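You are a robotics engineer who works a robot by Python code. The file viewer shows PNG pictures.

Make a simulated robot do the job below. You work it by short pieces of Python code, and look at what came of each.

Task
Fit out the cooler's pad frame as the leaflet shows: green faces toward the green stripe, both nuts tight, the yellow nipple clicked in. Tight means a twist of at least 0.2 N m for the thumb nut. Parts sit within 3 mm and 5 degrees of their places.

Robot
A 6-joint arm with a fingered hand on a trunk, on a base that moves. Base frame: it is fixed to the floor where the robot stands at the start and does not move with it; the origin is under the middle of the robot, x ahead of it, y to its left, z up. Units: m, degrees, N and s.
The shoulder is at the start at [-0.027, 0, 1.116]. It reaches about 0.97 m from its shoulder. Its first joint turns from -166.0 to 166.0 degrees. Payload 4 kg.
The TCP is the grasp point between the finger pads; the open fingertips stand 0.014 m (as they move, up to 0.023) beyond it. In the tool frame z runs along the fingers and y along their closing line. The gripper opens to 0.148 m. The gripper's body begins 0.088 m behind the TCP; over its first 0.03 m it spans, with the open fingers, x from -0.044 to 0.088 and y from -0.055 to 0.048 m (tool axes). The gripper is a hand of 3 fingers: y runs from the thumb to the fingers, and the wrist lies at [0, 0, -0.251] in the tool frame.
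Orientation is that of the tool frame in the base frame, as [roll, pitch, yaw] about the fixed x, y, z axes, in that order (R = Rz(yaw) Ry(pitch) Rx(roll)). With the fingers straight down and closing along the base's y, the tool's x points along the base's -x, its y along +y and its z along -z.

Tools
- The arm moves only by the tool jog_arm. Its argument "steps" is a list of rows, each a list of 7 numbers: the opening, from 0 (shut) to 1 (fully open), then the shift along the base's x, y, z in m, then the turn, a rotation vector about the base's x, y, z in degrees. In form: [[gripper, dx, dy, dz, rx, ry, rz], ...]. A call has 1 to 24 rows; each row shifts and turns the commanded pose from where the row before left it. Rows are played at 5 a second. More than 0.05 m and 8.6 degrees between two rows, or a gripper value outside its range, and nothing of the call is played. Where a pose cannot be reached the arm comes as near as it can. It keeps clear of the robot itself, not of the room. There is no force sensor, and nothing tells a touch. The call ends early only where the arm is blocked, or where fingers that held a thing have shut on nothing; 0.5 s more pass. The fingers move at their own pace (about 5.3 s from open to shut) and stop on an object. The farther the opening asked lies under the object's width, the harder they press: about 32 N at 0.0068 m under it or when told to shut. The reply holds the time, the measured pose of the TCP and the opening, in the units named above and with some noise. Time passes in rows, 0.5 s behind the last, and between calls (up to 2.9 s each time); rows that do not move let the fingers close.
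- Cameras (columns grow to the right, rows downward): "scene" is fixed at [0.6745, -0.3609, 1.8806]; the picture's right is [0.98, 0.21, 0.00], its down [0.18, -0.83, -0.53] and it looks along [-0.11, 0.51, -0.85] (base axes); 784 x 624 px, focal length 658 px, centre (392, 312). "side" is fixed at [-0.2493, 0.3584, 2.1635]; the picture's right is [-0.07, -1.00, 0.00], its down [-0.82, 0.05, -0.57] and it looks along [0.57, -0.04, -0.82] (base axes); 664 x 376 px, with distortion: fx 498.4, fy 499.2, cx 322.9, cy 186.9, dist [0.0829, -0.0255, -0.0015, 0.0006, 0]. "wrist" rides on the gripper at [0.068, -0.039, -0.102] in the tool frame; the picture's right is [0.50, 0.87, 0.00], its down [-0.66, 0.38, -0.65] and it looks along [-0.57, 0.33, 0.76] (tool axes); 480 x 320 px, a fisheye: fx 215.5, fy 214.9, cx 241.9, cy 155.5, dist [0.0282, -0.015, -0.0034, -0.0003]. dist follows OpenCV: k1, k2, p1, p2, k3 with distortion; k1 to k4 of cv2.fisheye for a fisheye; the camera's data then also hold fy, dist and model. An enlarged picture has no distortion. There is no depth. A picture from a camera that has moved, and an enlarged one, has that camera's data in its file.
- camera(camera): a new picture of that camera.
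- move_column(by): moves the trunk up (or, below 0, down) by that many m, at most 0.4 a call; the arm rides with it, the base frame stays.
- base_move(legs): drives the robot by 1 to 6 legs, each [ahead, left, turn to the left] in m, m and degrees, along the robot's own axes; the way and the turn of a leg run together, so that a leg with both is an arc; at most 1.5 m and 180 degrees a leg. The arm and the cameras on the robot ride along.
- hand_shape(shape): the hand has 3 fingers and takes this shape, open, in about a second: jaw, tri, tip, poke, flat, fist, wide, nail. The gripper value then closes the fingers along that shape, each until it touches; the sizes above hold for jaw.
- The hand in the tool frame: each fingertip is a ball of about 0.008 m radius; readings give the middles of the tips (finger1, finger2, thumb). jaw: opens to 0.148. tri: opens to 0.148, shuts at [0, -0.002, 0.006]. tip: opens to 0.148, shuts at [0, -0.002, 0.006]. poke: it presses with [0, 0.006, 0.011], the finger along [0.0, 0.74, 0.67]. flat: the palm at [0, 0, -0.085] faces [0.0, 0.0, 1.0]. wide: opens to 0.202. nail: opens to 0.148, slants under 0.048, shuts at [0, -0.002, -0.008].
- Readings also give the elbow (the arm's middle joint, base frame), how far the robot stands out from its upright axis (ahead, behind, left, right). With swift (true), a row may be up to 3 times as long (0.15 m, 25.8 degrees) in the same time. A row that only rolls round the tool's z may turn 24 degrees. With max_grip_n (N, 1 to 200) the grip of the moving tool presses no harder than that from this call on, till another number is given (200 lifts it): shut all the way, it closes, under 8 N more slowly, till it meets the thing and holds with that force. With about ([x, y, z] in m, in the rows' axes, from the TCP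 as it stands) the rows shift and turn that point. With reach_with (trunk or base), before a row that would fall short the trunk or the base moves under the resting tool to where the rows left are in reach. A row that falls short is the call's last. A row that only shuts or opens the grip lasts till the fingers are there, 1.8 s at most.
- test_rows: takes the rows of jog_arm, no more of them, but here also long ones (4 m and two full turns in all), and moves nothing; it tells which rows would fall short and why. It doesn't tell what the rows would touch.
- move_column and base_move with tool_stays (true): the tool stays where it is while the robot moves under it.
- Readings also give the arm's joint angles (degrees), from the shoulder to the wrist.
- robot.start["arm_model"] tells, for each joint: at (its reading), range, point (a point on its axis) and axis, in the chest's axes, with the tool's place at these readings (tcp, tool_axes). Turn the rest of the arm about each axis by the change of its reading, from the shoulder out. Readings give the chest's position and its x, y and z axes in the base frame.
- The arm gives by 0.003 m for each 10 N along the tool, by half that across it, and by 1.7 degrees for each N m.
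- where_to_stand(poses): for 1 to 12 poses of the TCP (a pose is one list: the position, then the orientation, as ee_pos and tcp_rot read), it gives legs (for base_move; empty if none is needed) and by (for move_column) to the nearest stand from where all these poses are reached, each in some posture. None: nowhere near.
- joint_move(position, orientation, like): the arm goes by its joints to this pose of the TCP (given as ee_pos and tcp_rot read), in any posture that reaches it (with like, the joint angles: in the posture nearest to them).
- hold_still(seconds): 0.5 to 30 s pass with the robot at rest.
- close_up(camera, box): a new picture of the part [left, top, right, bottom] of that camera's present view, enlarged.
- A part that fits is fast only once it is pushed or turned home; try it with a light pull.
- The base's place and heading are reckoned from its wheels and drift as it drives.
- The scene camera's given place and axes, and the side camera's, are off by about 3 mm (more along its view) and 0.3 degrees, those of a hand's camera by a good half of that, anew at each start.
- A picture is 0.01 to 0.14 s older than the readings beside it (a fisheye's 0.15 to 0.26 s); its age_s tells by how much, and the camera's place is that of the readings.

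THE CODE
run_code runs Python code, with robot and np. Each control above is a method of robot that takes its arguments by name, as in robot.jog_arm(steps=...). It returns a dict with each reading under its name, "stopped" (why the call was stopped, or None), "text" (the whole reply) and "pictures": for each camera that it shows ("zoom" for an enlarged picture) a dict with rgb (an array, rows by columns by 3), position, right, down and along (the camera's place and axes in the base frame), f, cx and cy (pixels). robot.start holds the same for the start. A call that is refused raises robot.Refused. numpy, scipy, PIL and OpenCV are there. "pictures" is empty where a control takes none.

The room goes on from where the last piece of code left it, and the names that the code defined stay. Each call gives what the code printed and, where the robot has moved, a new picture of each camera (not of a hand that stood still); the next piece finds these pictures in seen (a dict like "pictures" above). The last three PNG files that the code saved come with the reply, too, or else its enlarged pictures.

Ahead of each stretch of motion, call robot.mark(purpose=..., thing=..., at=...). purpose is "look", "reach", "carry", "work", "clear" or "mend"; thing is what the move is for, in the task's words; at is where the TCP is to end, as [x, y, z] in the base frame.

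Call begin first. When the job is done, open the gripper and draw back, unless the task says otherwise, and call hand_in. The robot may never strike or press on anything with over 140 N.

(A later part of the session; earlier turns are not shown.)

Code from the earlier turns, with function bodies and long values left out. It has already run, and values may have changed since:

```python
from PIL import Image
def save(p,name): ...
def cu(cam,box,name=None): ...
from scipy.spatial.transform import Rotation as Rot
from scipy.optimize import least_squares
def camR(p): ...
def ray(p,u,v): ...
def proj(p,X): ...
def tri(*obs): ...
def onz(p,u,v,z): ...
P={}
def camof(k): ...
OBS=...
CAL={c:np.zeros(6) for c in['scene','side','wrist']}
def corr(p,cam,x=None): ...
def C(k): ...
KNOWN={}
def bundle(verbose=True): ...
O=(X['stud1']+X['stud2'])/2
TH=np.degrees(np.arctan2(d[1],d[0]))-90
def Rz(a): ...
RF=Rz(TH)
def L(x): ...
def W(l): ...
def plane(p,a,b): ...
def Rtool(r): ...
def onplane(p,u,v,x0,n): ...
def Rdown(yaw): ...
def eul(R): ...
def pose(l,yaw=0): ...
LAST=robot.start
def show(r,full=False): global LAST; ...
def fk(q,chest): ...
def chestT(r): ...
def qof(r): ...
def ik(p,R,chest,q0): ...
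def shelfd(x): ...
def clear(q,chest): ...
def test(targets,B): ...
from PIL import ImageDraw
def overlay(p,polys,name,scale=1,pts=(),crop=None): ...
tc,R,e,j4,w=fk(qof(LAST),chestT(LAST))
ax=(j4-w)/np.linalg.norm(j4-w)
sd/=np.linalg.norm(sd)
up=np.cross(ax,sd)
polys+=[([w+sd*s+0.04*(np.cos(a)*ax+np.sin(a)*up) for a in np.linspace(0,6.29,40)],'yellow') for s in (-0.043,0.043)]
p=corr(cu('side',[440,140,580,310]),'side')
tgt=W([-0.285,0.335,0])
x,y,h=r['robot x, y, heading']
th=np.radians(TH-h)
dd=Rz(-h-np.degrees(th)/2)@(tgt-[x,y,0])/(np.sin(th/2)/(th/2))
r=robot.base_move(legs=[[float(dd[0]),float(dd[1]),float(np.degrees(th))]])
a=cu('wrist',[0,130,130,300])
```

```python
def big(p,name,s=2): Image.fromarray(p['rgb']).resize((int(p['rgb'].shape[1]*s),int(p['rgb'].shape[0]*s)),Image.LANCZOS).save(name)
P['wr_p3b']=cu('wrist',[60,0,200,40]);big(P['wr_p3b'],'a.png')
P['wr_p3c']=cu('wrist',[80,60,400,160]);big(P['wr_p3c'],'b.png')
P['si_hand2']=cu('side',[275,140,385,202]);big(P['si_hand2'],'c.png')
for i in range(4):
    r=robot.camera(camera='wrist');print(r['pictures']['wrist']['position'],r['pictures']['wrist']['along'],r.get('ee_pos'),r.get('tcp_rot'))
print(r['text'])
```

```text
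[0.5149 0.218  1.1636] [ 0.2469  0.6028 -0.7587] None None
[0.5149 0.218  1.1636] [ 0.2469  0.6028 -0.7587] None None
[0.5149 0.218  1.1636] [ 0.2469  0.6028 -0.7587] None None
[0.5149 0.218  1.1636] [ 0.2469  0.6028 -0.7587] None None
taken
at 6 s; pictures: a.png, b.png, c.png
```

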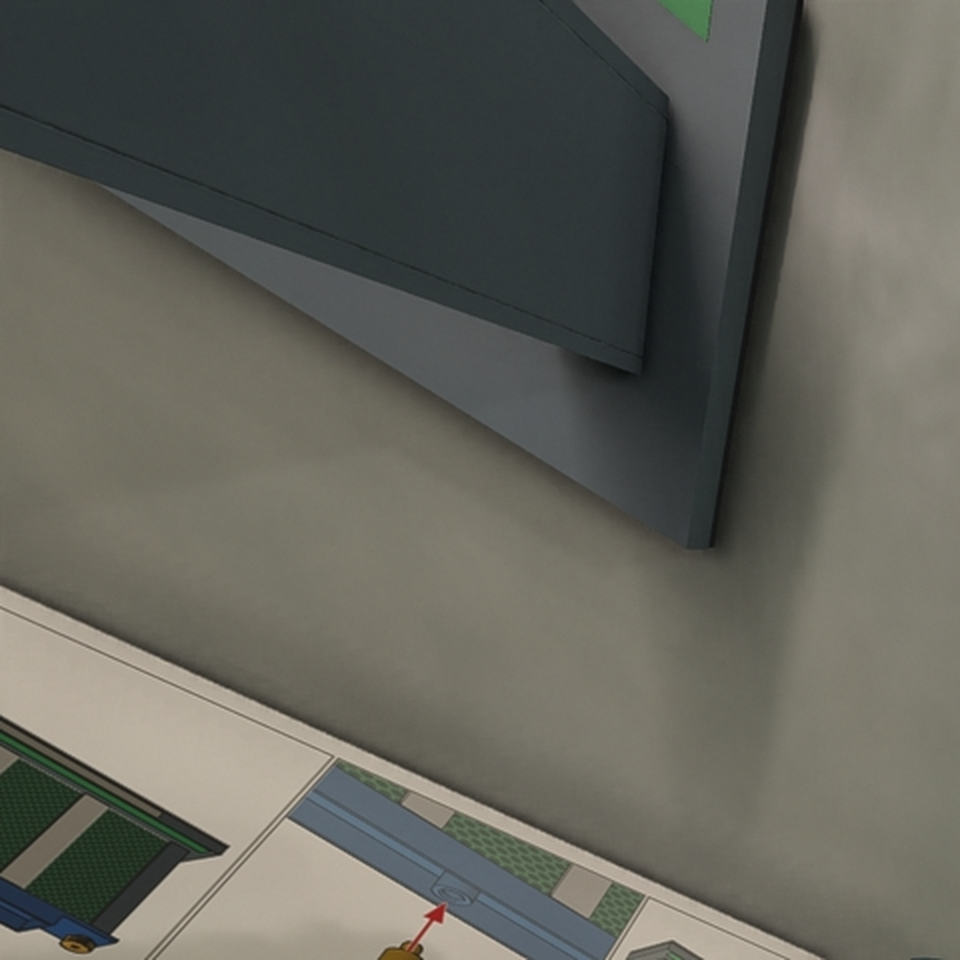

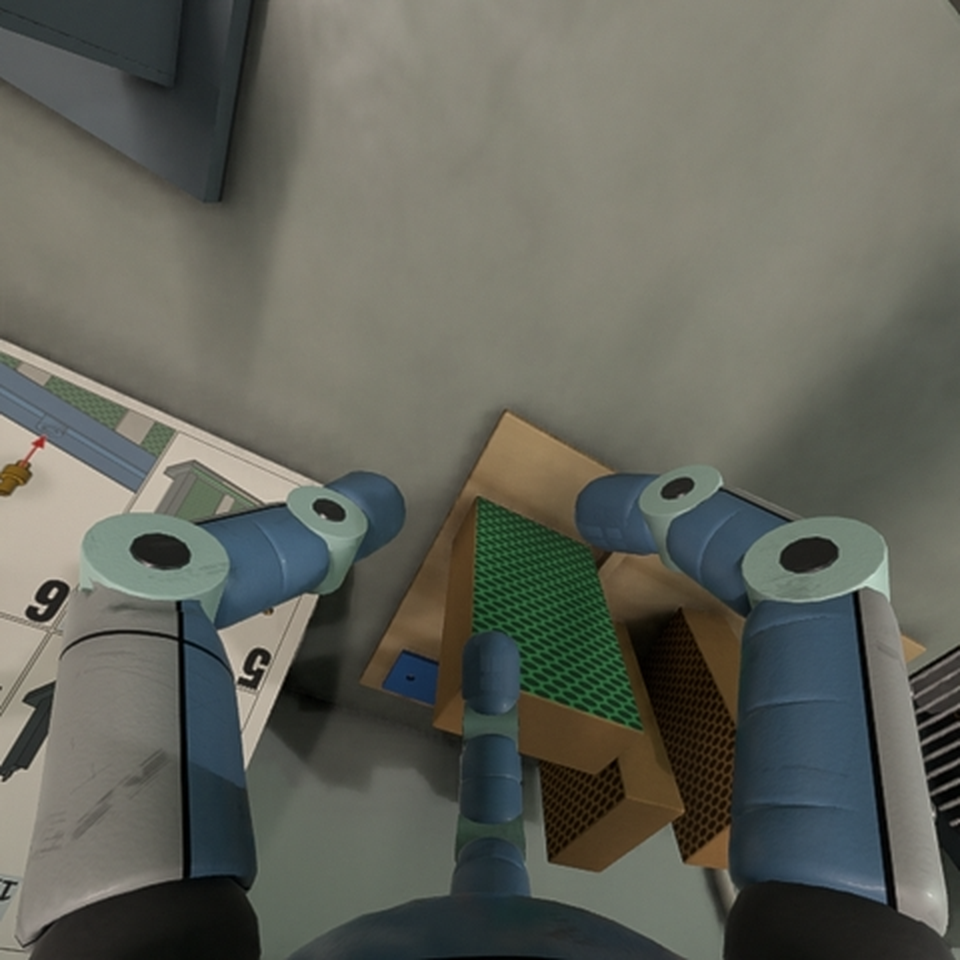

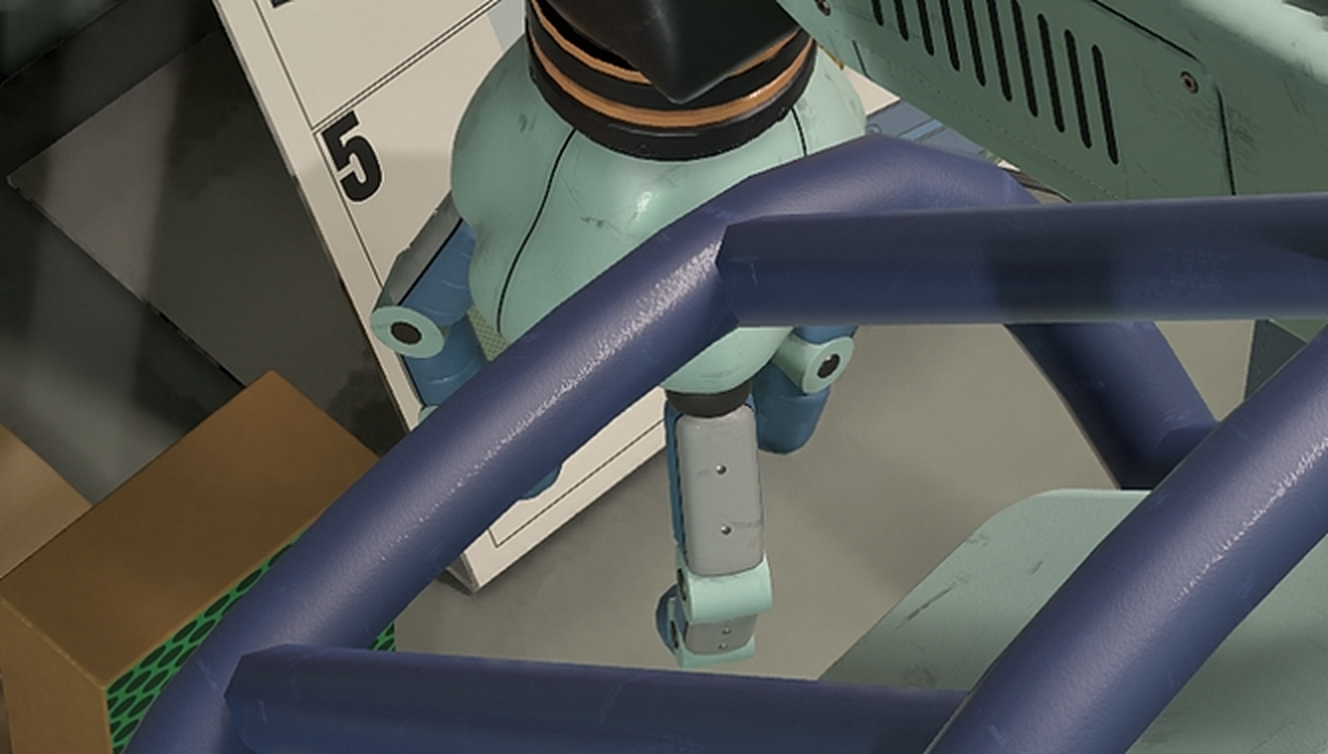

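```python
def h2(k,u,v,s=2): return (k,(u+0.5)/s-0.5,(v+0.5)/s-0.5)
def add(n,*o): OBS.setdefault(n,[]).extend(o)
for n,u,v in [('p3bot',314,92),('p3a',675,605),('p3b',570,697),('p3c',218,594),('p2a',763,777),('p2b',580,909),('p2c',468,887),('p2d',637,748),('p1d',762,889),('trayh',168,487),('trayc',151,433)]: add(n,h2('wr_p3',u,v))
add('bFL',h2('wr_p3b',689,548));add('stripeL',h2('wr_p3b',709,41),('sc_post1',212,441));add('foot1',h2('wr_p3b',668,97),('sc_post1',259.5,444))
add('kT2',h2('wr_p3c',328.5,509.5),('sc_hand2',433.5,451.5),h2('si_hand2',827.5,366))
add('kT1',h2('wr_p3c',160.5,550.5),('sc_hand2',465,429))
add('kF2',h2('wr_p3c',677.5,487.5),('sc_hand2',205,348))
OLDW={'wr_frame','wr_parts','wr_frame2','wr_div2'}
DR=np.zeros(3);WN={}
def wkey(p): return tuple(np.round(p['position'],4))
def corr(p,cam,x=None,dr=None,old=None,wn=None):
    x=CAL[cam] if x is None else x; dr=DR if dr is None else dr
    R=camR(p); U,_,Vt=np.linalg.svd(R); R=U@Vt
    Rb=p.get('Rb',R)
    pos=np.array(p['position'])+Rb@x[:3]
    R2=Rot.from_rotvec(Rb@x[3:]).as_matrix()@R
    if cam=='wrist':
        wn=WN.get(wkey(p)) if wn is None else wn
        if wn is not None: pos=pos+wn[:3];R2=Rot.from_rotvec(wn[3:]).as_matrix()@R2
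    if cam!='wrist' or old:
        D=Rot.from_rotvec([0,0,dr[2]]).as_matrix();c=np.array([0.266,0.087,0]);pos=c+D@(pos-c)+[dr[0],dr[1],0];R2=D@R2
    q=dict(p);q['position']=pos;q['right'],q['down'],q['along']=R2.T
    return q
def C(k): return corr(P[k],camof(k),old=k in OLDW)
for k in P:
    if k[:2]=='wr': print(k,P[k]['along'],P[k]['position'],P[k]['f'],P[k]['cx'],P[k]['cy'])
print(seen['wrist']['along'],seen['wrist']['position'])
```

```text
wr_frame [ 0.5657  0.3262 -0.7574] [ 0.2754 -0.0692  1.3113] 531.6 382.2 211.2
wr_parts [ 0.5657  0.3262 -0.7574] [ 0.2754 -0.0692  1.3113] 847.7 -213.1 82.6
wr_full [ 0.5657  0.3262 -0.7574] [ 0.2754 -0.0692  1.3113] 215.5 241.9 155.5
wr_frame2 [ 0.5659  0.3262 -0.7572] [ 0.2749 -0.0715  1.1913] 604.1 397.6 142.2
wr_div2 [ 0.5659  0.3262 -0.7572] [ 0.2749 -0.0715  1.1913] 517.8 -439.6 -10.7
wr_p3 [ 0.2469  0.6028 -0.7587] [0.5149 0.218  1.1636] 527.0 168.7 178.6
wr_p3b [ 0.2469  0.6028 -0.7587] [0.5149 0.218  1.1636] 369.9 560.1 590.8
wr_p3c [ 0.2469  0.6028 -0.7587] [0.5149 0.218  1.1636] 242.8 244.2 308.9
[ 0.2469  0.6028 -0.7587] [0.5149 0.218  1.1636]
at 6 s; pictures: none, as the robot has not moved
```

```python
from scipy.sparse import lil_matrix
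ZEQ=[(['bNR','bFR','bNL','bFL','s1a','s1b','s1c','s1d','s2a','s2b','s2c','s2d','foot1'],0.0002),([f'p{i}{c}' for i in (1,2,3) for c in 'abcd'],0.0005),([f'd{i}{c}' for i in 'AB' for c in '1234'],0.0003),(['stud1','stud2'],0.0004),(['trayh','trayc'],0.0003)]
def bundle(verbose=True):
    global DR
    names=list(OBS);ni={n:i for i,n in enumerate(names)}
    X0=[tri(*[(C(k),u,v) for k,u,v in OBS[n]])[0] for n in names]
    cams=['scene','side','wrist']
    keys=sorted({k for n in names for k,_,_ in OBS[n]})
    wk=sorted({wkey(P[k]) for k in keys if camof(k)=='wrist'})
    idx={k:np.array([(i,u,v) for i,n in enumerate(names) for kk,u,v in OBS[n] if kk==k]) for k in keys}
    fs=np.array([0.0007 if n[0]=='p' else 0.0002 for n in names])
    n0=21+6*len(wk)
    def res(x):
        cal={c:x[6*i:6*i+6] for i,c in enumerate(cams)};dr=x[18:21];wn=x[21:n0].reshape(-1,6)
        X=x[n0:].reshape(-1,3); r=[]
        for k in keys:
            a=idx[k];c=camof(k); q=corr(P[k],c,cal[c],dr,k in OLDW,wn[wk.index(wkey(P[k]))] if c=='wrist' else None)
            ii=a[:,0].astype(int);Xi=X[ii]
            sig=np.sqrt(0.7**2+(fs[ii]*q['f']/((Xi-q['position'])@q['along']))**2)[:,None]
            r.append(((proj(q,Xi)-a[:,1:])/sig).ravel())
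        for c in cams:
            s=0.55 if c=='wrist' else 1
            r.append(cal[c]/(s*np.array([.002,.002,.004,.0035,.0035,.0035])))
        r.append(dr/[.005,.005,.01]);r.append((wn/[.0004,.0004,.0004,.001,.001,.001]).ravel())
        for g,s in ZEQ:
            z=X[[ni[n] for n in g],2];r.append((z-z.mean())/s)
        for i,n in enumerate(names):
            if n in KNOWN: r.append((X[i]-KNOWN[n][0])/KNOWN[n][1])
        return np.concatenate(r)
    x0=np.concatenate([np.concatenate([CAL[c] for c in cams]),DR,np.ravel([WN.get(k,np.zeros(6)) for k in wk]),np.ravel(X0)])
    s=least_squares(res,x0,x_scale=0.001,max_nfev=8)
    s=least_squares(res,s.x,x_scale=0.001,loss='soft_l1',f_scale=2,max_nfev=12)
    for i,c in enumerate(cams): CAL[c]=s.x[6*i:6*i+6]
    DR=s.x[18:21]
    for i,k in enumerate(wk): WN[k]=s.x[21+6*i:27+6*i];print('wn',WN[k][:3]*1000,np.degrees(WN[k][3:]))
    X=dict(zip(names,s.x[n0:].reshape(-1,3)))
    sd=np.sqrt(np.diag(np.linalg.inv(s.jac.T@s.jac)))
    for i,c in enumerate(cams): print(c,CAL[c][:3]*1000,np.degrees(CAL[c][3:]),sd[6*i:6*i+3]*1000)
    print('drift',DR[:2]*1000,np.degrees(DR[2]),'cost',s.cost,len(s.fun)-len(s.x))
    global O,TH,RF
    O=np.mean([X[f's{i}{c}'] for i in '12' for c in 'abcd'],0);O[2]=0
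    d=X['stud1']-X['stud2']+X['bNL']+X['bFL']-X['bNR']-X['bFR']; TH=np.degrees(np.arctan2(d[1],d[0]))-90;RF=Rz(TH);print(O,TH)
    for i,n in enumerate(names):
        e=[np.round(proj(C(k),X[n])[0]-[u,v],1).tolist() for k,u,v in OBS[n]]
        if verbose or np.abs(e).max()>2.5: print(n,L(X[n]),np.round(sd[n0+3*i:n0+3*i+3]*1000,1),e)
    return X
X=bundle()
R0=Rtool(LAST);p0=np.array(LAST['ee_pos'])
for n in ['kT1','kT2','kF2']: print(n,(X[n]-p0)@R0)
```

```text
wn [ 0.1521  0.6033 -0.0553] [0.0508 0.0341 0.0066]
wn [-0.0316 -0.5841  0.2109] [-0.0825 -0.0381  0.0038]
wn [-0.0137  0.0031 -0.087 ] [-0.0179  0.0108  0.0028]
scene [-3.5341  1.3396  2.8668] [-0.1001 -0.0913 -0.0832] [2.0073 1.5214 2.3897]
side [-1.0109  0.2494  0.8654] [-0.0819 -0.1315  0.0692] [1.7737 1.5982 3.1707]
wrist [-0.2803  0.8826  1.1197] [ 0.1145 -0.0139 -0.0808] [1.0064 1.1121 1.9073]
drift [ 2.1356 -0.4766] -0.39144944748175187 cost 245.79402537145614 169
[ 0.6986 -0.0048  0.    ] 37.630047106925645
stud1 [0.     0.157  1.0621] [1.3 1.5 1.8] [[-0.5, 0.5], [-0.6, -0.4]]
stud2 [ 0.0003 -0.1568  1.062 ] [1.8 1.8 1.8] [[-0.1, 0.0], [-0.0, -0.2]]
bNR [-0.0551 -0.1794  0.8793] [1.9 1.9 2.2] [[0.4, -0.8], [0.5, 0.5], [-1.3, 0.3]]
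bFR [ 0.0548 -0.18    0.8793] [1.9 1.8 2.2] [[-0.3, -0.2], [0.2, -0.7]]
bNL [-0.0549  0.18    0.8793] [1.4 1.6 2.2] [[-0.3, -0.5], [-0.8, 0.8], [-0.3, 1.4], [0.6, 1.5]]
bFL [0.0549 0.1798 0.8794] [1.4 1.6 2.1] [[-0.1, -0.2], [-0.3, -0.1], [0.6, -1.1], [0.3, -0.1], [-0.7, 0.4]]
s2a [-0.0154 -0.0458  0.8794] [1.6 1.7 2.2] [[-0.1, 0.5], [-0.9, 0.2], [0.3, -0.1], [-0.5, -0.0]]
s2b [ 0.0152 -0.0458  0.8794] [1.7 1.7 2.2] [[0.2, 0.7], [-0.0, 0.6], [0.0, 0.3], [1.0, 0.2]]
s2c [ 0.0154 -0.0582  0.8794] [1.7 1.7 2.2] [[0.2, 0.2], [0.2, 0.2], [0.0, -0.0], [0.5, 0.1]]
s2d [-0.0151 -0.0581  0.8793] [1.7 1.7 2.2] [[-0.0, -0.6], [-0.1, -0.2], [-0.3, -0.3], [-0.7, -0.1]]
s1a [-0.0154  0.0582  0.8794] [1.5 1.6 2.2] [[-0.0, 0.1], [-0.0, -0.1], [0.1, -0.1], [-0.2, -0.2]]
s1b [0.0154 0.0582 0.8794] [1.5 1.6 2.2] [[-0.3, 0.3], [-0.2, -0.3], [-0.2, 0.1], [0.4, 0.2]]
s1c [0.0152 0.0457 0.8794] [1.5 1.6 2.2] [[0.4, 0.0], [0.3, 0.1], [-0.2, -0.4], [0.7, -0.1]]
s1d [-0.0153  0.0458  0.8794] [1.5 1.6 2.2] [[-0.2, -0.2], [-0.7, 0.1], [-0.1, -0.2], [-0.4, -0.2]]
dA1 [0.1516 0.7248 1.045 ] [1.5 2.2 2. ] [[-0.5, -0.7], [0.3, -0.4], [-0.4, 0.1]]
dA2 [0.1524 0.6973 1.0452] [1.5 2.1 2. ] [[-0.2, -0.0], [-0.2, -0.3], [-0.2, -0.4]]
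dA3 [0.2001 0.6989 1.0454] [1.5 2.2 2. ] [[0.2, 0.8], [-0.6, 0.3]]
dA4 [0.199  0.7262 1.0451] [1.5 2.3 2. ] [[0.4, -0.4], [0.5, 0.5]]
dB1 [0.1541 0.6449 1.0451] [1.4 2.  2. ] [[-0.4, -0.5], [0.2, 0.1], [-0.6, 0.4]]
dB2 [0.1546 0.6172 1.0452] [1.4 2.  2. ] [[-0.3, 0.4], [-0.4, -0.4]]
dB3 [0.2024 0.6185 1.0452] [1.4 2.1 2. ] [[0.1, 0.1], [-0.1, 0.2]]
dB4 [0.2017 0.6463 1.045 ] [1.5 2.1 2. ] [[0.2, -0.7], [0.7, 0.2]]
p1a [0.114  0.5753 1.0277] [1.5 2.  2. ] [[-1.6, 0.2], [-0.4, -1.2]]
p1b [0.2003 0.598  1.0278] [1.5 2.1 2. ] [[-0.8, 0.1], [-0.2, -0.6]]
p1c [0.2101 0.5611 1.0279] [1.5 2.1 2. ] [[0.6, -0.3], [0.2, 0.4]]
p1d [0.1256 0.5366 1.0281] [1.6 1.9 2. ] [[5.2, -0.6], [-0.2, -1.8], [87.9, -73.2]]
p2a [0.16   0.5128 1.0279] [1.4 1.9 1.9] [[0.7, 1.5], [-0.2, 0.1], [0.6, 0.6]]
p2b [0.2475 0.5226 1.0278] [1.5 2.1 2. ] [[-0.5, -0.1], [0.1, 0.0], [-0.2, 0.4]]
p2c [0.2522 0.4841 1.0278] [1.5 2.  2. ] [[-0.5, -0.1], [0.1, 0.4], [-0.5, 0.7]]
p2d [0.1638 0.4739 1.028 ] [1.4 1.9 1.9] [[0.7, -0.8], [0.0, 0.1], [0.1, -1.1]]
p3a [0.1164 0.4439 1.0279] [1.3 1.8 1.9] [[0.2, 2.2], [-0.2, 0.2], [0.4, 1.3]]
p3b [0.155  0.4462 1.0278] [1.4 1.8 1.9] [[-0.3, 0.4], [-0.2, -0.3], [0.1, 0.1]]
p3c [0.16   0.3575 1.0279] [1.4 1.7 1.9] [[0.4, -0.9], [0.1, -0.2], [0.3, -0.0], [-0.1, -1.2]]
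p3d [0.121  0.3548 1.0278] [1.4 1.7 2. ] [[-0.4, -0.7], [-0.0, -0.5], [-0.1, -0.5]]
p3bot [0.1211 0.3559 0.8704] [1.4 1.8 2.5] [[-2.0, -0.7], [-0.9, -1.2], [-1.6, -0.8], [0.4, 0.2]]
p3bot2 [0.1163 0.4447 0.8704] [1.4 1.9 2.5] [[0.7, -0.3], [0.3, -0.3], [0.4, -0.6]]
nut1 [0.0969 0.7077 0.8853] [1.5 2.2 2.4] [[0.6, 0.6], [0.0, 0.3], [0.9, 0.4]]
trayh [0.2991 0.3882 0.8748] [1.6 2.  2.3] [[0.4, 1.4], [-0.6, 0.0], [0.7, -0.8], [0.2, 0.5]]
trayc [0.2737 0.3687 0.8743] [1.5 1.9 2.3] [[-0.1, -0.6], [0.8, -0.1], [1.4, 1.5], [-0.9, -1.1]]
stripeL [-0.0361  0.1697  0.88  ] [1.3 1.6 2.2] [[0.2, -0.1], [0.2, -0.0]]
foot1 [-0.0244  0.1632  0.8794] [1.4 1.6 2.1] [[1.0, -0.3], [0.8, 0.3]]
kT2 [0.0485 0.2847 1.0751] [1.2 1.5 1.8] [[-0.1, 0.4], [0.3, -0.2], [0.5, 0.6]]
kT1 [0.048  0.2674 1.1043] [1.2 1.5 1.8] [[-0.0, 0.1], [-0.1, 0.1]]
kF2 [0.0107 0.3434 1.072 ] [1.4 2.7 3.7] [[-0.8, 0.2], [-0.9, -0.2]]
kT1 [ 0.0103 -0.0614 -0.0428]
kT2 [ 0.0098 -0.0442 -0.0136]
kF2 [ 0.0476  0.0145 -0.0105]
at 6 s; pictures: none, as the robot has not moved
```

```python
OBS['p1c'].append(OBS['p1d'].pop())
X=bundle(False)
def Rof(s): return RF@Rot.from_rotvec([s[4],s[5],0],degrees=True).as_matrix()@Rz(s[3])@np.diag([-1.,1,-1])
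def state(p,R,yaw_near=0):
    M=RF.T@R@np.diag([-1.,1,-1]);z=M[:,2];ax=np.cross([0,0,1],z);n=np.linalg.norm(ax)
    rv=ax/n*np.degrees(np.arctan2(n,z[2])) if n>1e-9 else np.zeros(3)
    Y=Rot.from_rotvec(rv,degrees=True).as_matrix().T@M;y=np.degrees(np.arctan2(Y[1,0],Y[0,0]));y+=360*np.round((yaw_near-y)/360)
    return np.array([*L(p),y,rv[0],rv[1]])
CMD={'p':np.array(LAST['ee_pos']),'R':Rtool(LAST),'yaw':0.,'g':0.34}
def cur(): return state(CMD['p'],CMD['R'],CMD['yaw'])
def meas(r=None):
    r=r or LAST;return state(r['ee_pos'],Rtool(r),CMD['yaw'])
def plan(wps,v=0.04,w=8.0,acc=0.3,rc=0.05):
    s0=np.append(cur(),CMD['g']);S=[s0]
    for wp in wps:
        s=S[-1].copy()
        for k,val in wp.items():
            if k=='l': s[:3]=val
            elif k=='d': s[:3]+=val
            else: s[['u','v','z','yaw','a','b','g'].index(k)]=val
        S.append(s)
    def dist(a,b): return max(np.linalg.norm(a[:3]-b[:3])/v,np.linalg.norm(a[3:6]-b[3:6])/w,1e-9)
    pts=[S[0]]
    for i in range(1,len(S)-1):
        a,b,c=S[i-1:i+2];r_=rc[i-1] if hasattr(rc,'__len__') else rc
        fa=min(0.5,r_/max(np.linalg.norm(a[:3]-b[:3]),1e-6));fc=min(0.5,r_/max(np.linalg.norm(c[:3]-b[:3]),1e-6))
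        A=b+(a-b)*fa;Cc=b+(c-b)*fc
        pts+=[(1-t)**2*A+2*t*(1-t)*b+t*t*Cc for t in np.linspace(0,1,12)]
    pts.append(S[-1]);pts=np.array(pts)
    cs=np.concatenate([[0],np.cumsum([dist(a,b) for a,b in zip(pts[:-1],pts[1:])])]);T=cs[-1]
    n=1
    while True:
        sp=np.array([min(1,acc*(i+1),acc*(n-i)) for i in range(n)])
        if sp.sum()>=T-1e-9: break
        n+=1
    ts=np.cumsum(sp)/sp.sum()*T
    return np.array([[np.interp(t,cs,pts[:,j]) for j in range(7)] for t in ts])
def check(path):
    ch=chestT(LAST);q=qof(LAST);m=np.ones(3);qs=[];em=0
    for s in path:
        q,e=ik(W(s[:3]),Rof(s),ch,q);m=np.minimum(m,clear(q,ch));qs.append(q);em=max(em,e)
    qs=np.array(qs);print('rows',len(path),'shelf clr',m,'ikerr %.4f'%em,'qmin',np.round(qs.min(0)),'qmax',np.round(qs.max(0)))
    return m,em,qs
def play(path,**kw):
    nch=int(np.ceil(len(path)/24))
    for ch in np.array_split(np.array(path),nch):
        rows=[];p,R=CMD['p'],CMD['R']
        for s in ch:
            p2,R2=W(s[:3]),Rof(s)
            rows.append([float(np.clip(s[6],0,1))]+list(map(float,p2-p))+list(map(float,Rot.from_matrix(R2@R.T).as_rotvec(degrees=True))));p,R=p2,R2
        r=robot.jog_arm(steps=rows,**kw)
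        CMD.update(p=p,R=R,yaw=ch[-1][3],g=ch[-1][6]);show(r)
        e=meas(r)-cur();print('   meas-cmd mm',np.round(e[:3]*1000,1),'deg',np.round(e[3:],2))
        if r['stopped']: print(r['text']);break
    return r
def go(*wps,v=0.04,w=8.0,acc=0.3,rc=0.05,**kw):
    path=plan(wps,v,w,acc,rc);m,em,qs=check(path)
    assert m.min()>0.041 and em<0.002 and np.abs(qs[:,5]).max()<171,'unsafe'
    return play(path,**kw)
def grip(g,n=1,**kw): return play([np.append(cur(),g)]*n,**kw)
def mark(p,t,l): robot.mark(purpose=p,thing=t,at=[float(a) for a in W(l)])
dB=np.mean([L(X['dB'+c]) for c in '1234'],0);dA=np.mean([L(X['dA'+c]) for c in '1234'],0);print(dB,dA)
mark('reach','first divider of the pad frame',[dB[0],dB[1]+0.01,1.031])
r=go(dict(l=[0.08,0.5,1.064],yaw=1),dict(l=[dB[0]-0.0003,dB[1]+0.01,1.068],yaw=1.65,a=0,b=0),rc=0.1)
P['wr_dB']=cu('wrist',[170,95,315,215]);big(P['wr_dB'],'a.png')
P['sc_dB']=cu('scene',[325,35,455,139],'b.png')
P['si_dB']=cu('side',[160,180,270,242]);big(P['si_dB'],'c.png')
```

```text
wn [ 0.1487  0.6022 -0.0954] [0.0405 0.0364 0.0079]
wn [-0.0291 -0.604   0.2175] [-0.0864 -0.0409  0.0021]
wn [-0.0124  0.0069 -0.0691] [-0.0068  0.0197  0.002 ]
scene [-3.3544  1.2622  1.8294] [-0.1033 -0.0839 -0.0863] [1.9753 1.5135 2.3448]
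side [-1.1975  0.3701 -0.315 ] [-0.0709 -0.1367  0.0754] [1.7948 1.5988 3.1287]
wrist [-0.3469  0.8842  0.9927] [ 0.1053 -0.0081 -0.0689] [1.0098 1.1116 1.8856]
drift [ 1.979  -1.0774] -0.33539242426056415 cost 47.52999462495002 169
[ 0.699 -0.005  0.   ] 37.68714307243576
[0.1784 0.6324 1.0451] [0.176  0.7125 1.0452]
rows 11 shelf clr [0.0432 0.0563 0.056 ] ikerr 0.0000 qmin [-36. -11.  57.  -7.  74. -89.] qmax [ -1.  24. 106.  -0.  89. -56.]
t 8.7 L [0.1769 0.6405 1.0668] yaw 1.41 zax [-0.4   0.09] w 0.0501 r [0.033  0.0328 0.0334] tz [0.0057 0.006  0.0052] stop None
   q [-35.4, 24.3, 0.0, 57.5, -6.4, 89.2, -56.4]
   meas-cmd mm [-1.2 -1.8 -1.2] deg [-0.24  0.09  0.4 ]
at 9 s; pictures: scene, wrist, side, a.png, b.png, c.png
```

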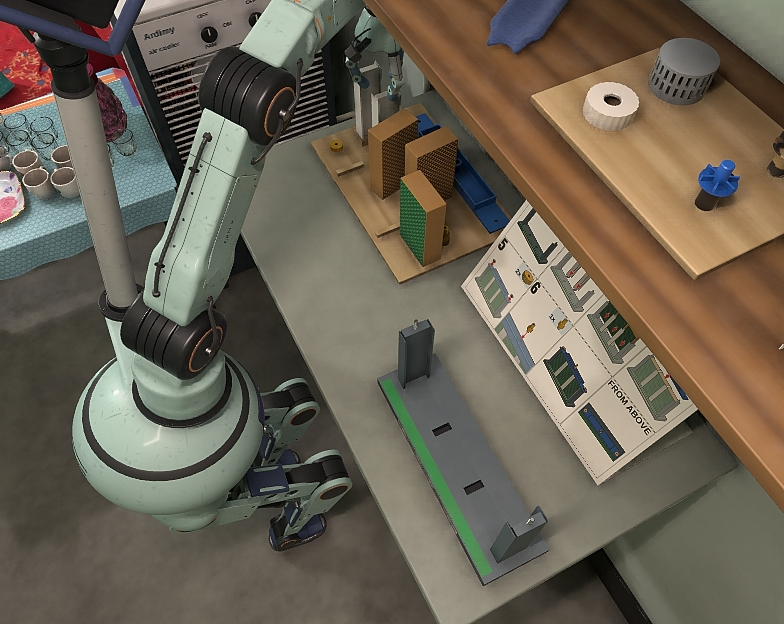

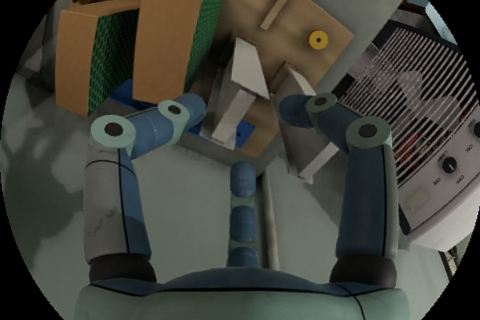

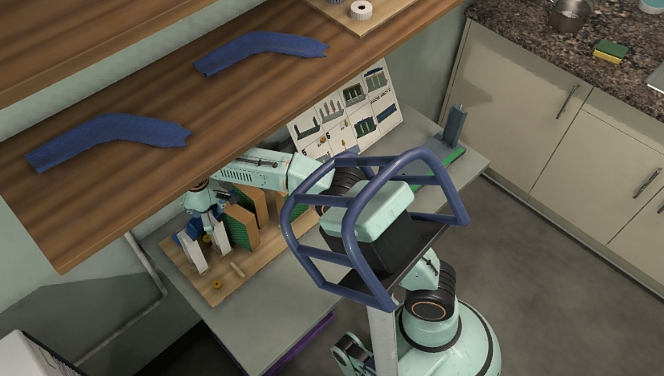

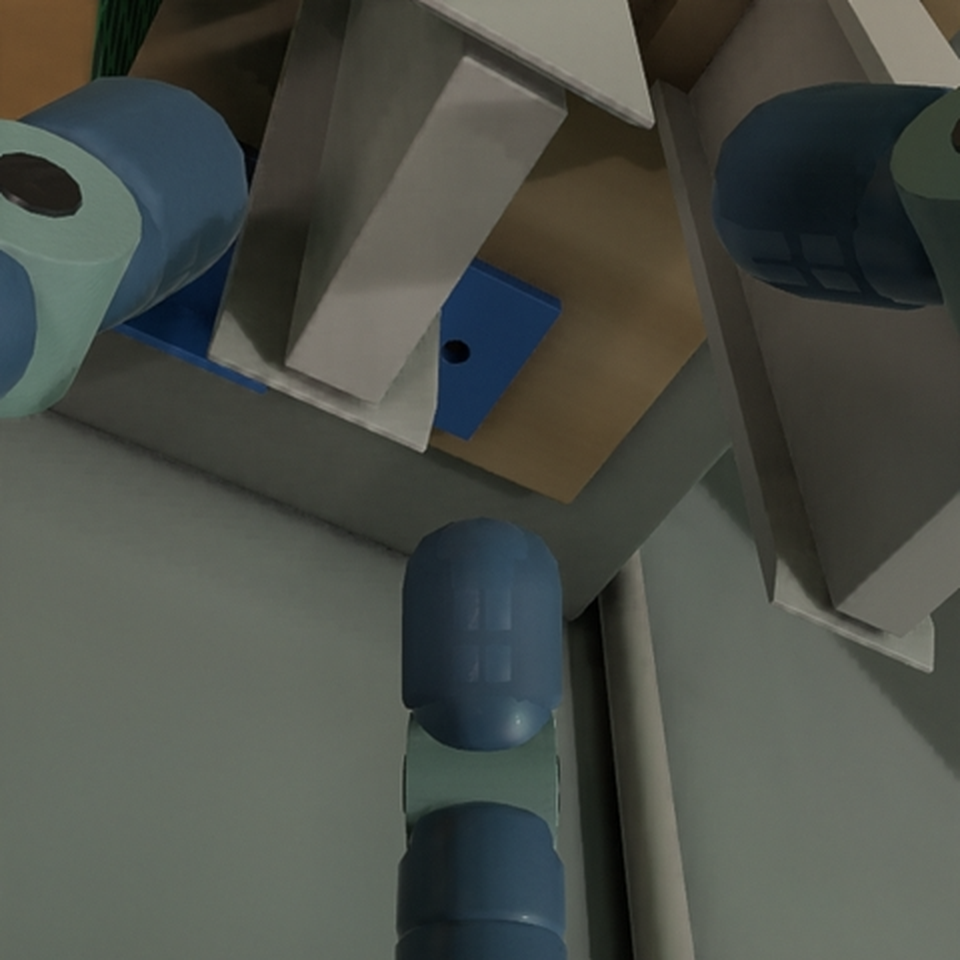

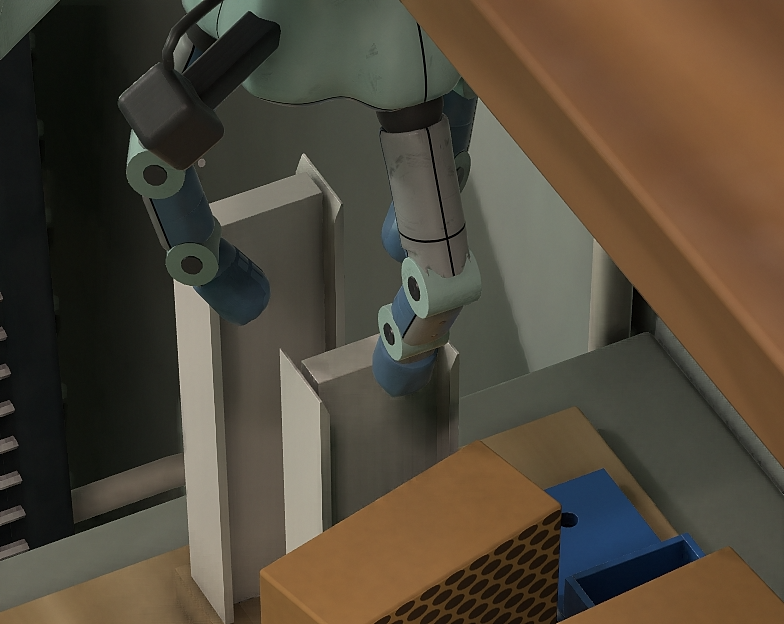

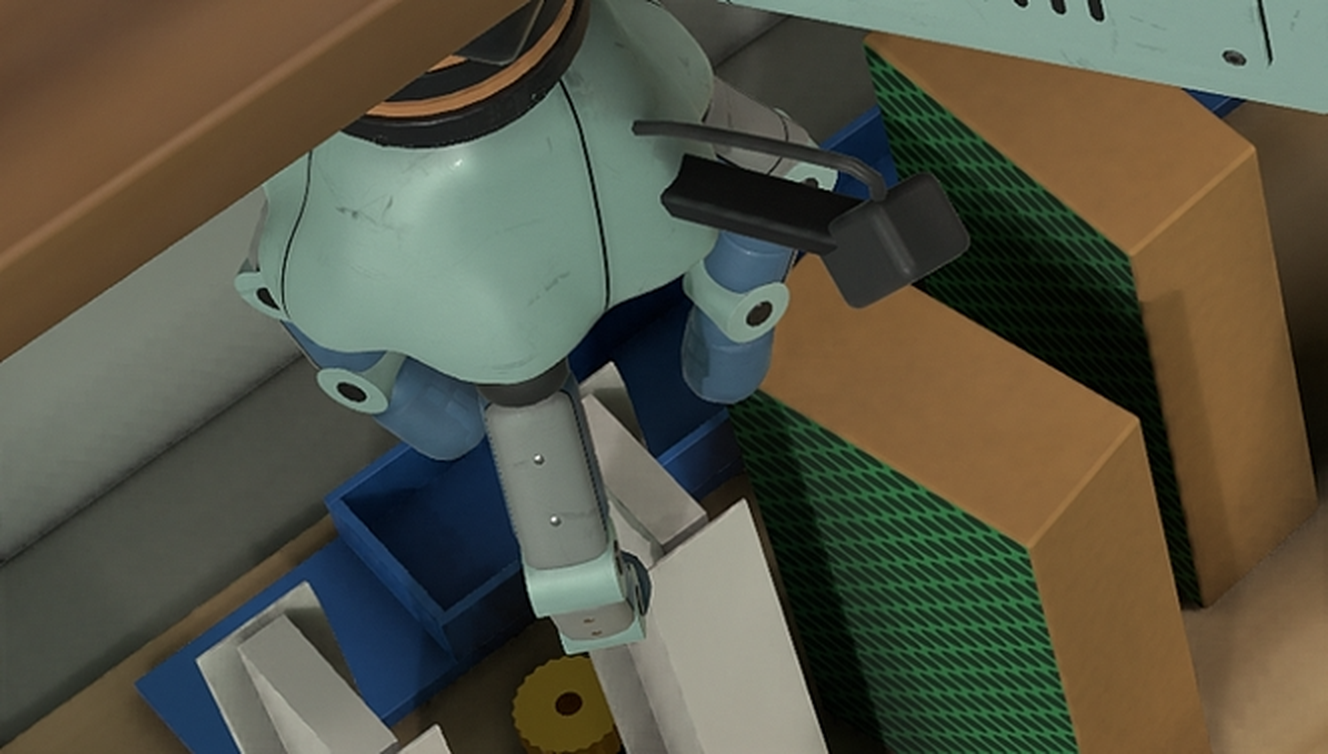

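```python
for n,u,v in [('dB1',653,125),('dB3',209,359),('dB4',426,450),('dA3',774,601),('dA4',933,670)]: add(n,h2('wr_dB',u,v))
add('wB1',h2('wr_dB',467,54),('sc_dB',319.5,383),h2('si_dB',708,516))
add('wB2',h2('wr_dB',568,110),('sc_dB',302,360.5))
add('trayh2',h2('wr_dB',456,351),('sc_dB',569,520))
add('trayc2',h2('wr_dB',469,440),('sc_dB',604,469),h2('si_dB',136,684))
add('kT2b',('sc_dB',389.5,332),h2('si_dB',760,312),h2('wr_dB',36,184))
ZEQ[-1]=(['trayh','trayc','trayh2','trayc2'],0.0003)
P['wr_dB2']=cu('wrist',[200,15,345,120]);big(P['wr_dB2'],'b.png')
X=bundle(False)
for n in ['dB1','dB2','dB3','dB4','wB1','wB2','trayh','trayh2','trayc','trayc2','stud1']:print(n,L(X[n]))
def tipsW(r=None):
    r=r or LAST;return np.array(r['ee_pos'])+np.array(r['fingertips'])@Rtool(r).T
def ball(p,c,rad):
    d=c-p['position'];D=np.linalg.norm(d);d/=D;a=np.cross(d,[0,0.1,1]);a/=np.linalg.norm(a);b=np.cross(d,a);rr=rad/np.sqrt(1-(rad/D)**2)
    return [c+rr*(np.cos(t)*a+np.sin(t)*b) for t in np.linspace(0,6.29,50)]
def circ(c,rad): return [W(np.array(c)+rad*np.array([np.cos(t),np.sin(t),0])) for t in np.linspace(0,6.29,50)]
q=C('wr_dB');overlay(q,[(ball(q,t,0.008),'red') for t in tipsW()],'a.png',2)
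q=C('sc_dB');overlay(q,[(ball(q,t,0.008),'red') for t in tipsW()],'c.png',1.5)
print((X['kT2b']-LAST['ee_pos'])@Rtool(LAST),[L(t) for t in tipsW()])
print((P['wr_dB']['position']-LAST['ee_pos'])@Rtool(LAST),camR(P['wr_dB']).T@Rtool(LAST))
```

```text
wn [ 0.1614  0.6311 -0.1103] [0.037  0.0345 0.0045]
wn [-0.0337 -0.6317  0.2735] [-0.0704 -0.0485 -0.0048]
wn [ 0.2063 -0.0428 -0.0502] [-0.0178 -0.0033 -0.0109]
wn [-0.2174  0.0542 -0.0803] [-0.      0.0236  0.0348]
scene [-3.0542  0.9004  1.2716] [-0.1232 -0.0562 -0.121 ] [1.8014 1.3743 2.0624]
side [-0.7775  0.4073 -2.415 ] [-0.0732 -0.1941  0.0533] [1.6838 1.5438 2.3411]
wrist [-0.3835  0.7704  1.8584] [ 0.1089  0.0106 -0.1112] [0.9967 1.0677 1.9073]
drift [ 1.5775 -1.8044] -0.2558555863072463 cost 54.04624778121006 192
[ 0.6998 -0.0046  0.    ] 37.794684050199464
dB1 [0.1545 0.6468 1.0438]
dB2 [0.1551 0.619  1.0439]
dB3 [0.2033 0.6206 1.0439]
dB4 [0.2024 0.6484 1.0438]
wB1 [0.1582 0.6274 1.0432]
wB2 [0.1578 0.6389 1.0435]
trayh [0.3    0.3892 0.8735]
trayh2 [0.2912 0.7037 0.8733]
trayc [0.2745 0.3696 0.873 ]
trayc2 [0.315  0.7219 0.8734]
stud1 [-0.0001  0.1575  1.0613]
[ 0.0095 -0.0421 -0.0144] [array([0.1486, 0.6568, 1.0613]), array([0.2052, 0.6574, 1.0606]), array([0.1785, 0.607 , 1.0615])]
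[ 0.0679 -0.0384 -0.1023] [[ 0.5004  0.8658  0.0029]
 [-0.653   0.3796 -0.6553]
 [-0.5684  0.326   0.7553]]
at 9 s; pictures: b.png, a.png, c.png
```

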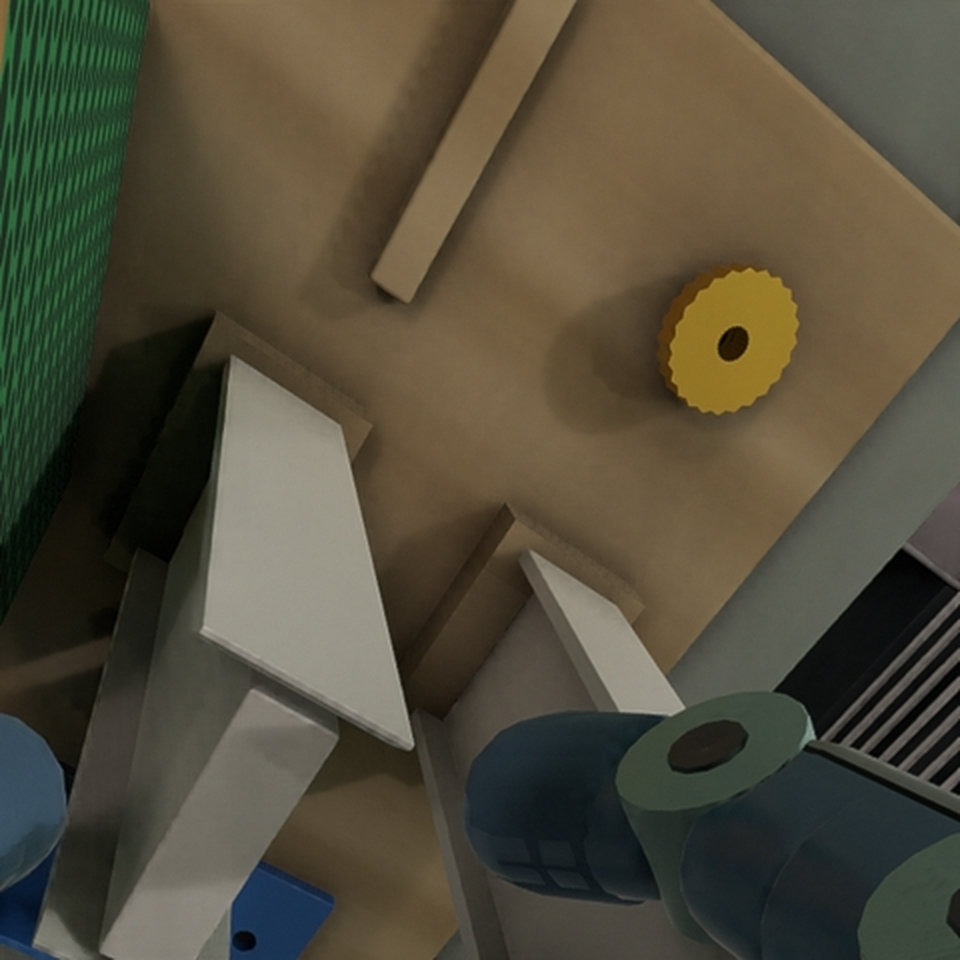

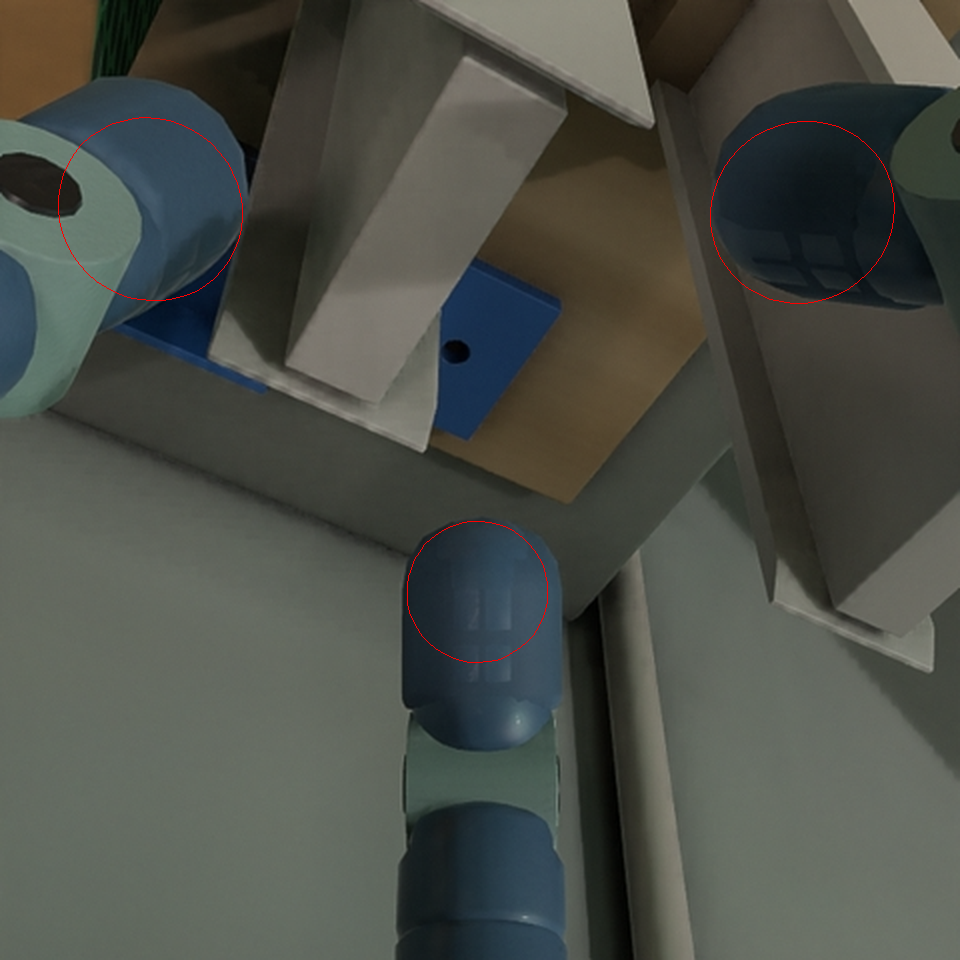

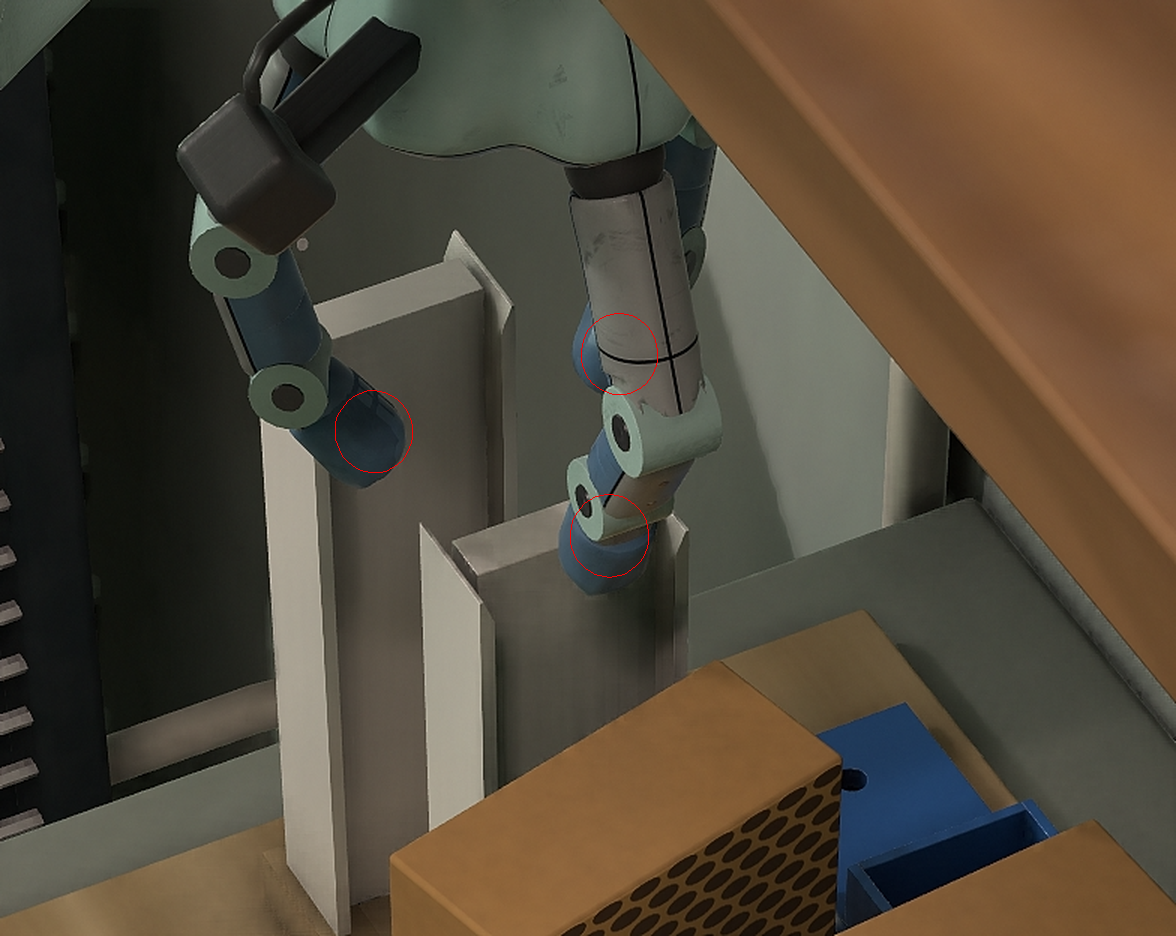

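```python
_al=np.array([-0.5657,0.3266,0.7572]);_al/=np.linalg.norm(_al);_ri=np.array([0.5,np.sqrt(3)/2,0]);_ri-=_al*(_al@_ri);_ri/=np.linalg.norm(_ri)
RM=np.array([_ri,np.cross(_al,_ri),_al]).T;PM=np.array([0.068,-0.03926,-0.1022])
def toolcam(p,wn=None):
    R=camR(p);U,_,Vt=np.linalg.svd(R);R=U@Vt;pos=np.array(p['position'])
    if wn is not None: pos=pos+wn[:3];R=Rot.from_rotvec(wn[3:]).as_matrix()@R
    Rt=R@RM.T;return pos-Rt@PM,Rt
add('nut1',h2('wr_dB2',733,343));add('dB2',h2('wr_dB2',201,632))
add('kF2b',h2('wr_dB2',707.5,746),('sc_dB',191.5,264.5));add('kT1b',('sc_dB',414.5,288.5));add('kF1b',('sc_dB',154.5,175))
P['wr_dB3']=cu('wrist',[80,60,400,160]);big(P['wr_dB3'],'a.png')
add('kT1b',h2('wr_dB3',160.5,550.5));add('kF1b',h2('wr_dB3',808.5,554))
# name, wrist picture, finger azimuth, side, joint
TOOLPT=[('kT1','wr_p3',-90,1,0),('kT2','wr_p3',-90,1,1),('kF2','wr_p3',30,-1,1),('kT1b','wr_dB',-90,1,0),('kT2b','wr_dB',-90,1,1),('kF2b','wr_dB',30,-1,1),('kF1b','wr_dB',30,-1,0)]
TOOLOBS=[(h2('si_dB',351,391),'wr_dB',150,-1,1),(h2('si_hand2',406,332),'wr_p3',150,-1,0),(h2('si_dB',268,297),'wr_dB',150,-1,0)]
KP=np.array([0.0098,0.061,-0.043,0.043,-0.014])
def kpt(kp,az,sd,j): return Rz(az)@np.array([kp[1+2*j],sd*kp[0],kp[2+2*j]])
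import inspect
def bundle(verbose=True):
    global DR,KP,O,TH,RF
    names=list(OBS);ni={n:i for i,n in enumerate(names)}
    X0=[tri(*[(C(k),u,v) for k,u,v in OBS[n]])[0] for n in names]
    cams=['scene','side','wrist']
    keys=sorted({k for n in names for k,_,_ in OBS[n]})
    wk=sorted({wkey(P[k]) for k in keys if camof(k)=='wrist'})
    idx={k:np.array([(i,u,v) for i,n in enumerate(names) for kk,u,v in OBS[n] if kk==k]) for k in keys}
    fs=np.array([0.0007 if n[0]=='p' else 0.0002 for n in names])
    n0=26+6*len(wk)
    def res(x):
        cal={c:x[6*i:6*i+6] for i,c in enumerate(cams)};dr=x[18:21];kp=x[21:26];wn=x[26:n0].reshape(-1,6)
        X=x[n0:].reshape(-1,3); r=[];Q={}
        for k in keys:
            a=idx[k];c=camof(k); q=Q[k]=corr(P[k],c,cal[c],dr,k in OLDW,wn[wk.index(wkey(P[k]))] if c=='wrist' else None)
            ii=a[:,0].astype(int);Xi=X[ii]
            sig=np.sqrt(0.7**2+(fs[ii]*q['f']/((Xi-q['position'])@q['along']))**2)[:,None]
            r.append(((proj(q,Xi)-a[:,1:])/sig).ravel())
        for c in cams:
            s=0.55 if c=='wrist' else 1
            r.append(cal[c]/(s*np.array([.002,.002,.004,.0035,.0035,.0035])))
        r.append(dr/[.005,.005,.01]);r.append((wn/[.0004,.0004,.0004,.001,.001,.001]).ravel())
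        for g,s in ZEQ:
            z=X[[ni[n] for n in g],2];r.append((z-z.mean())/s)
        TP={k:toolcam(P[k],wn[wk.index(wkey(P[k]))]) for k in {t[1] for t in TOOLPT+TOOLOBS}}
        for n,k,az,sd,j in TOOLPT: r.append((TP[k][0]+TP[k][1]@kpt(kp,az,sd,j)-X[ni[n]])/0.0003)
        for (kk,u,v),k,az,sd,j in TOOLOBS: r.append((proj(Q[kk],TP[k][0]+TP[k][1]@kpt(kp,az,sd,j))[0]-[u,v])/1.0)
        return np.concatenate(r)
    x0=np.concatenate([np.concatenate([CAL[c] for c in cams]),DR,KP,np.ravel([WN.get(k,np.zeros(6)) for k in wk]),np.ravel(X0)])
    s=least_squares(res,x0,x_scale=0.001,max_nfev=6)
    s=least_squares(res,s.x,x_scale=0.001,loss='soft_l1',f_scale=2,max_nfev=8)
    for i,c in enumerate(cams): CAL[c]=s.x[6*i:6*i+6]
    DR=s.x[18:21];KP=s.x[21:26]
    for i,k in enumerate(wk): WN[k]=s.x[26+6*i:32+6*i];print('wn',k,WN[k][:3]*1000,np.degrees(WN[k][3:]))
    X=dict(zip(names,s.x[n0:].reshape(-1,3)))
    sd=np.sqrt(np.diag(np.linalg.inv(s.jac.T@s.jac)))
    for i,c in enumerate(cams): print(c,CAL[c][:3]*1000,np.degrees(CAL[c][3:]),sd[6*i:6*i+3]*1000)
    print('drift',DR[:2]*1000,np.degrees(DR[2]),'KP',KP,'cost',s.cost,len(s.fun)-len(s.x))
    O=np.mean([X[f's{i}{c}'] for i in '12' for c in 'abcd'],0);O[2]=0
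    d=X['stud1']-X['stud2']+X['bNL']+X['bFL']-X['bNR']-X['bFR']; TH=np.degrees(np.arctan2(d[1],d[0]))-90;RF=Rz(TH);print(O,TH)
    for i,n in enumerate(names):
        e=[np.round(proj(C(k),X[n])[0]-[u,v],1).tolist() for k,u,v in OBS[n]]
        if verbose or np.abs(e).max()>2.5: print(n,L(X[n]),np.round(sd[n0+3*i:n0+3*i+3]*1000,1),e)
    return X
X=bundle(False)
for n in ['dB1','dB2','dB3','dB4','wB1','wB2','nut1','s1a','stud1']:print(n,L(X[n]))
print('tool by cam',state(*toolcam(P['wr_dB'])),'cmd',cur(),'meas',meas())
print('foot',[L(onz(C('wr_dB2'),*h2('',u,v)[1:],0.8835)) for u,v in [(231,355),(340,423),(527,548),(619,604)]])
```

```text
wn (np.float64(0.2749), np.float64(-0.0715), np.float64(1.1913)) [ 0.1228  0.5998 -0.1074] [0.0338 0.0356 0.013 ]
wn (np.float64(0.2754), np.float64(-0.0692), np.float64(1.3113)) [-0.0645 -0.6215  0.2368] [-0.0761 -0.038   0.0007]
wn (np.float64(0.4196), np.float64(0.5377), np.float64(1.1695)) [ 0.2952  0.0235 -0.0741] [-0.0163 -0.0288 -0.013 ]
wn (np.float64(0.5149), np.float64(0.218), np.float64(1.1636)) [-0.3008 -0.0248  0.0031] [0.0165 0.0393 0.0512]
scene [-1.7259  1.4181  2.1354] [-0.1297 -0.0298 -0.0788] [1.3552 1.3343 1.8734]
side [-1.5993  0.097   0.2455] [-0.0296 -0.1552  0.0924] [1.6985 1.5104 2.1771]
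wrist [-1.0516  1.7562  3.4489] [ 0.0882 -0.0382 -0.0801] [0.3215 1.1212 1.3005]
drift [0.7213 0.1964] -0.2762439916993328 KP [ 0.0093  0.059  -0.0424  0.046  -0.0124] cost 154.19669508538257 221
[ 0.7005 -0.003   0.    ] 37.727107178500745
kF2b [0.1295 0.6541 1.079 ] [0.6 0.6 1.8] [[-0.6, 0.3], [1.8, -3.0]]
dB1 [0.1544 0.6464 1.0433]
dB2 [0.1552 0.6187 1.0434]
dB3 [0.2032 0.6202 1.0434]
dB4 [0.2023 0.648  1.0432]
wB1 [0.158  0.627  1.0428]
wB2 [0.1576 0.6384 1.0431]
nut1 [0.0973 0.7093 0.883 ]
s1a [-0.0154  0.0583  0.8778]
stud1 [-0.0001  0.1574  1.061 ]
tool by cam [0.1754 0.6405 1.0671 1.4003 0.0328 0.1778] cmd [0.1761 0.6415 1.068  1.61   0.     0.    ] meas [0.1749 0.6397 1.0668 1.3725 0.0904 0.4023]
foot [array([0.1552, 0.6187, 0.8835]), array([0.1538, 0.646 , 0.8835]), array([0.1527, 0.6987, 0.8835]), array([0.1512, 0.7264, 0.8835])]
at 9 s; pictures: a.png
```

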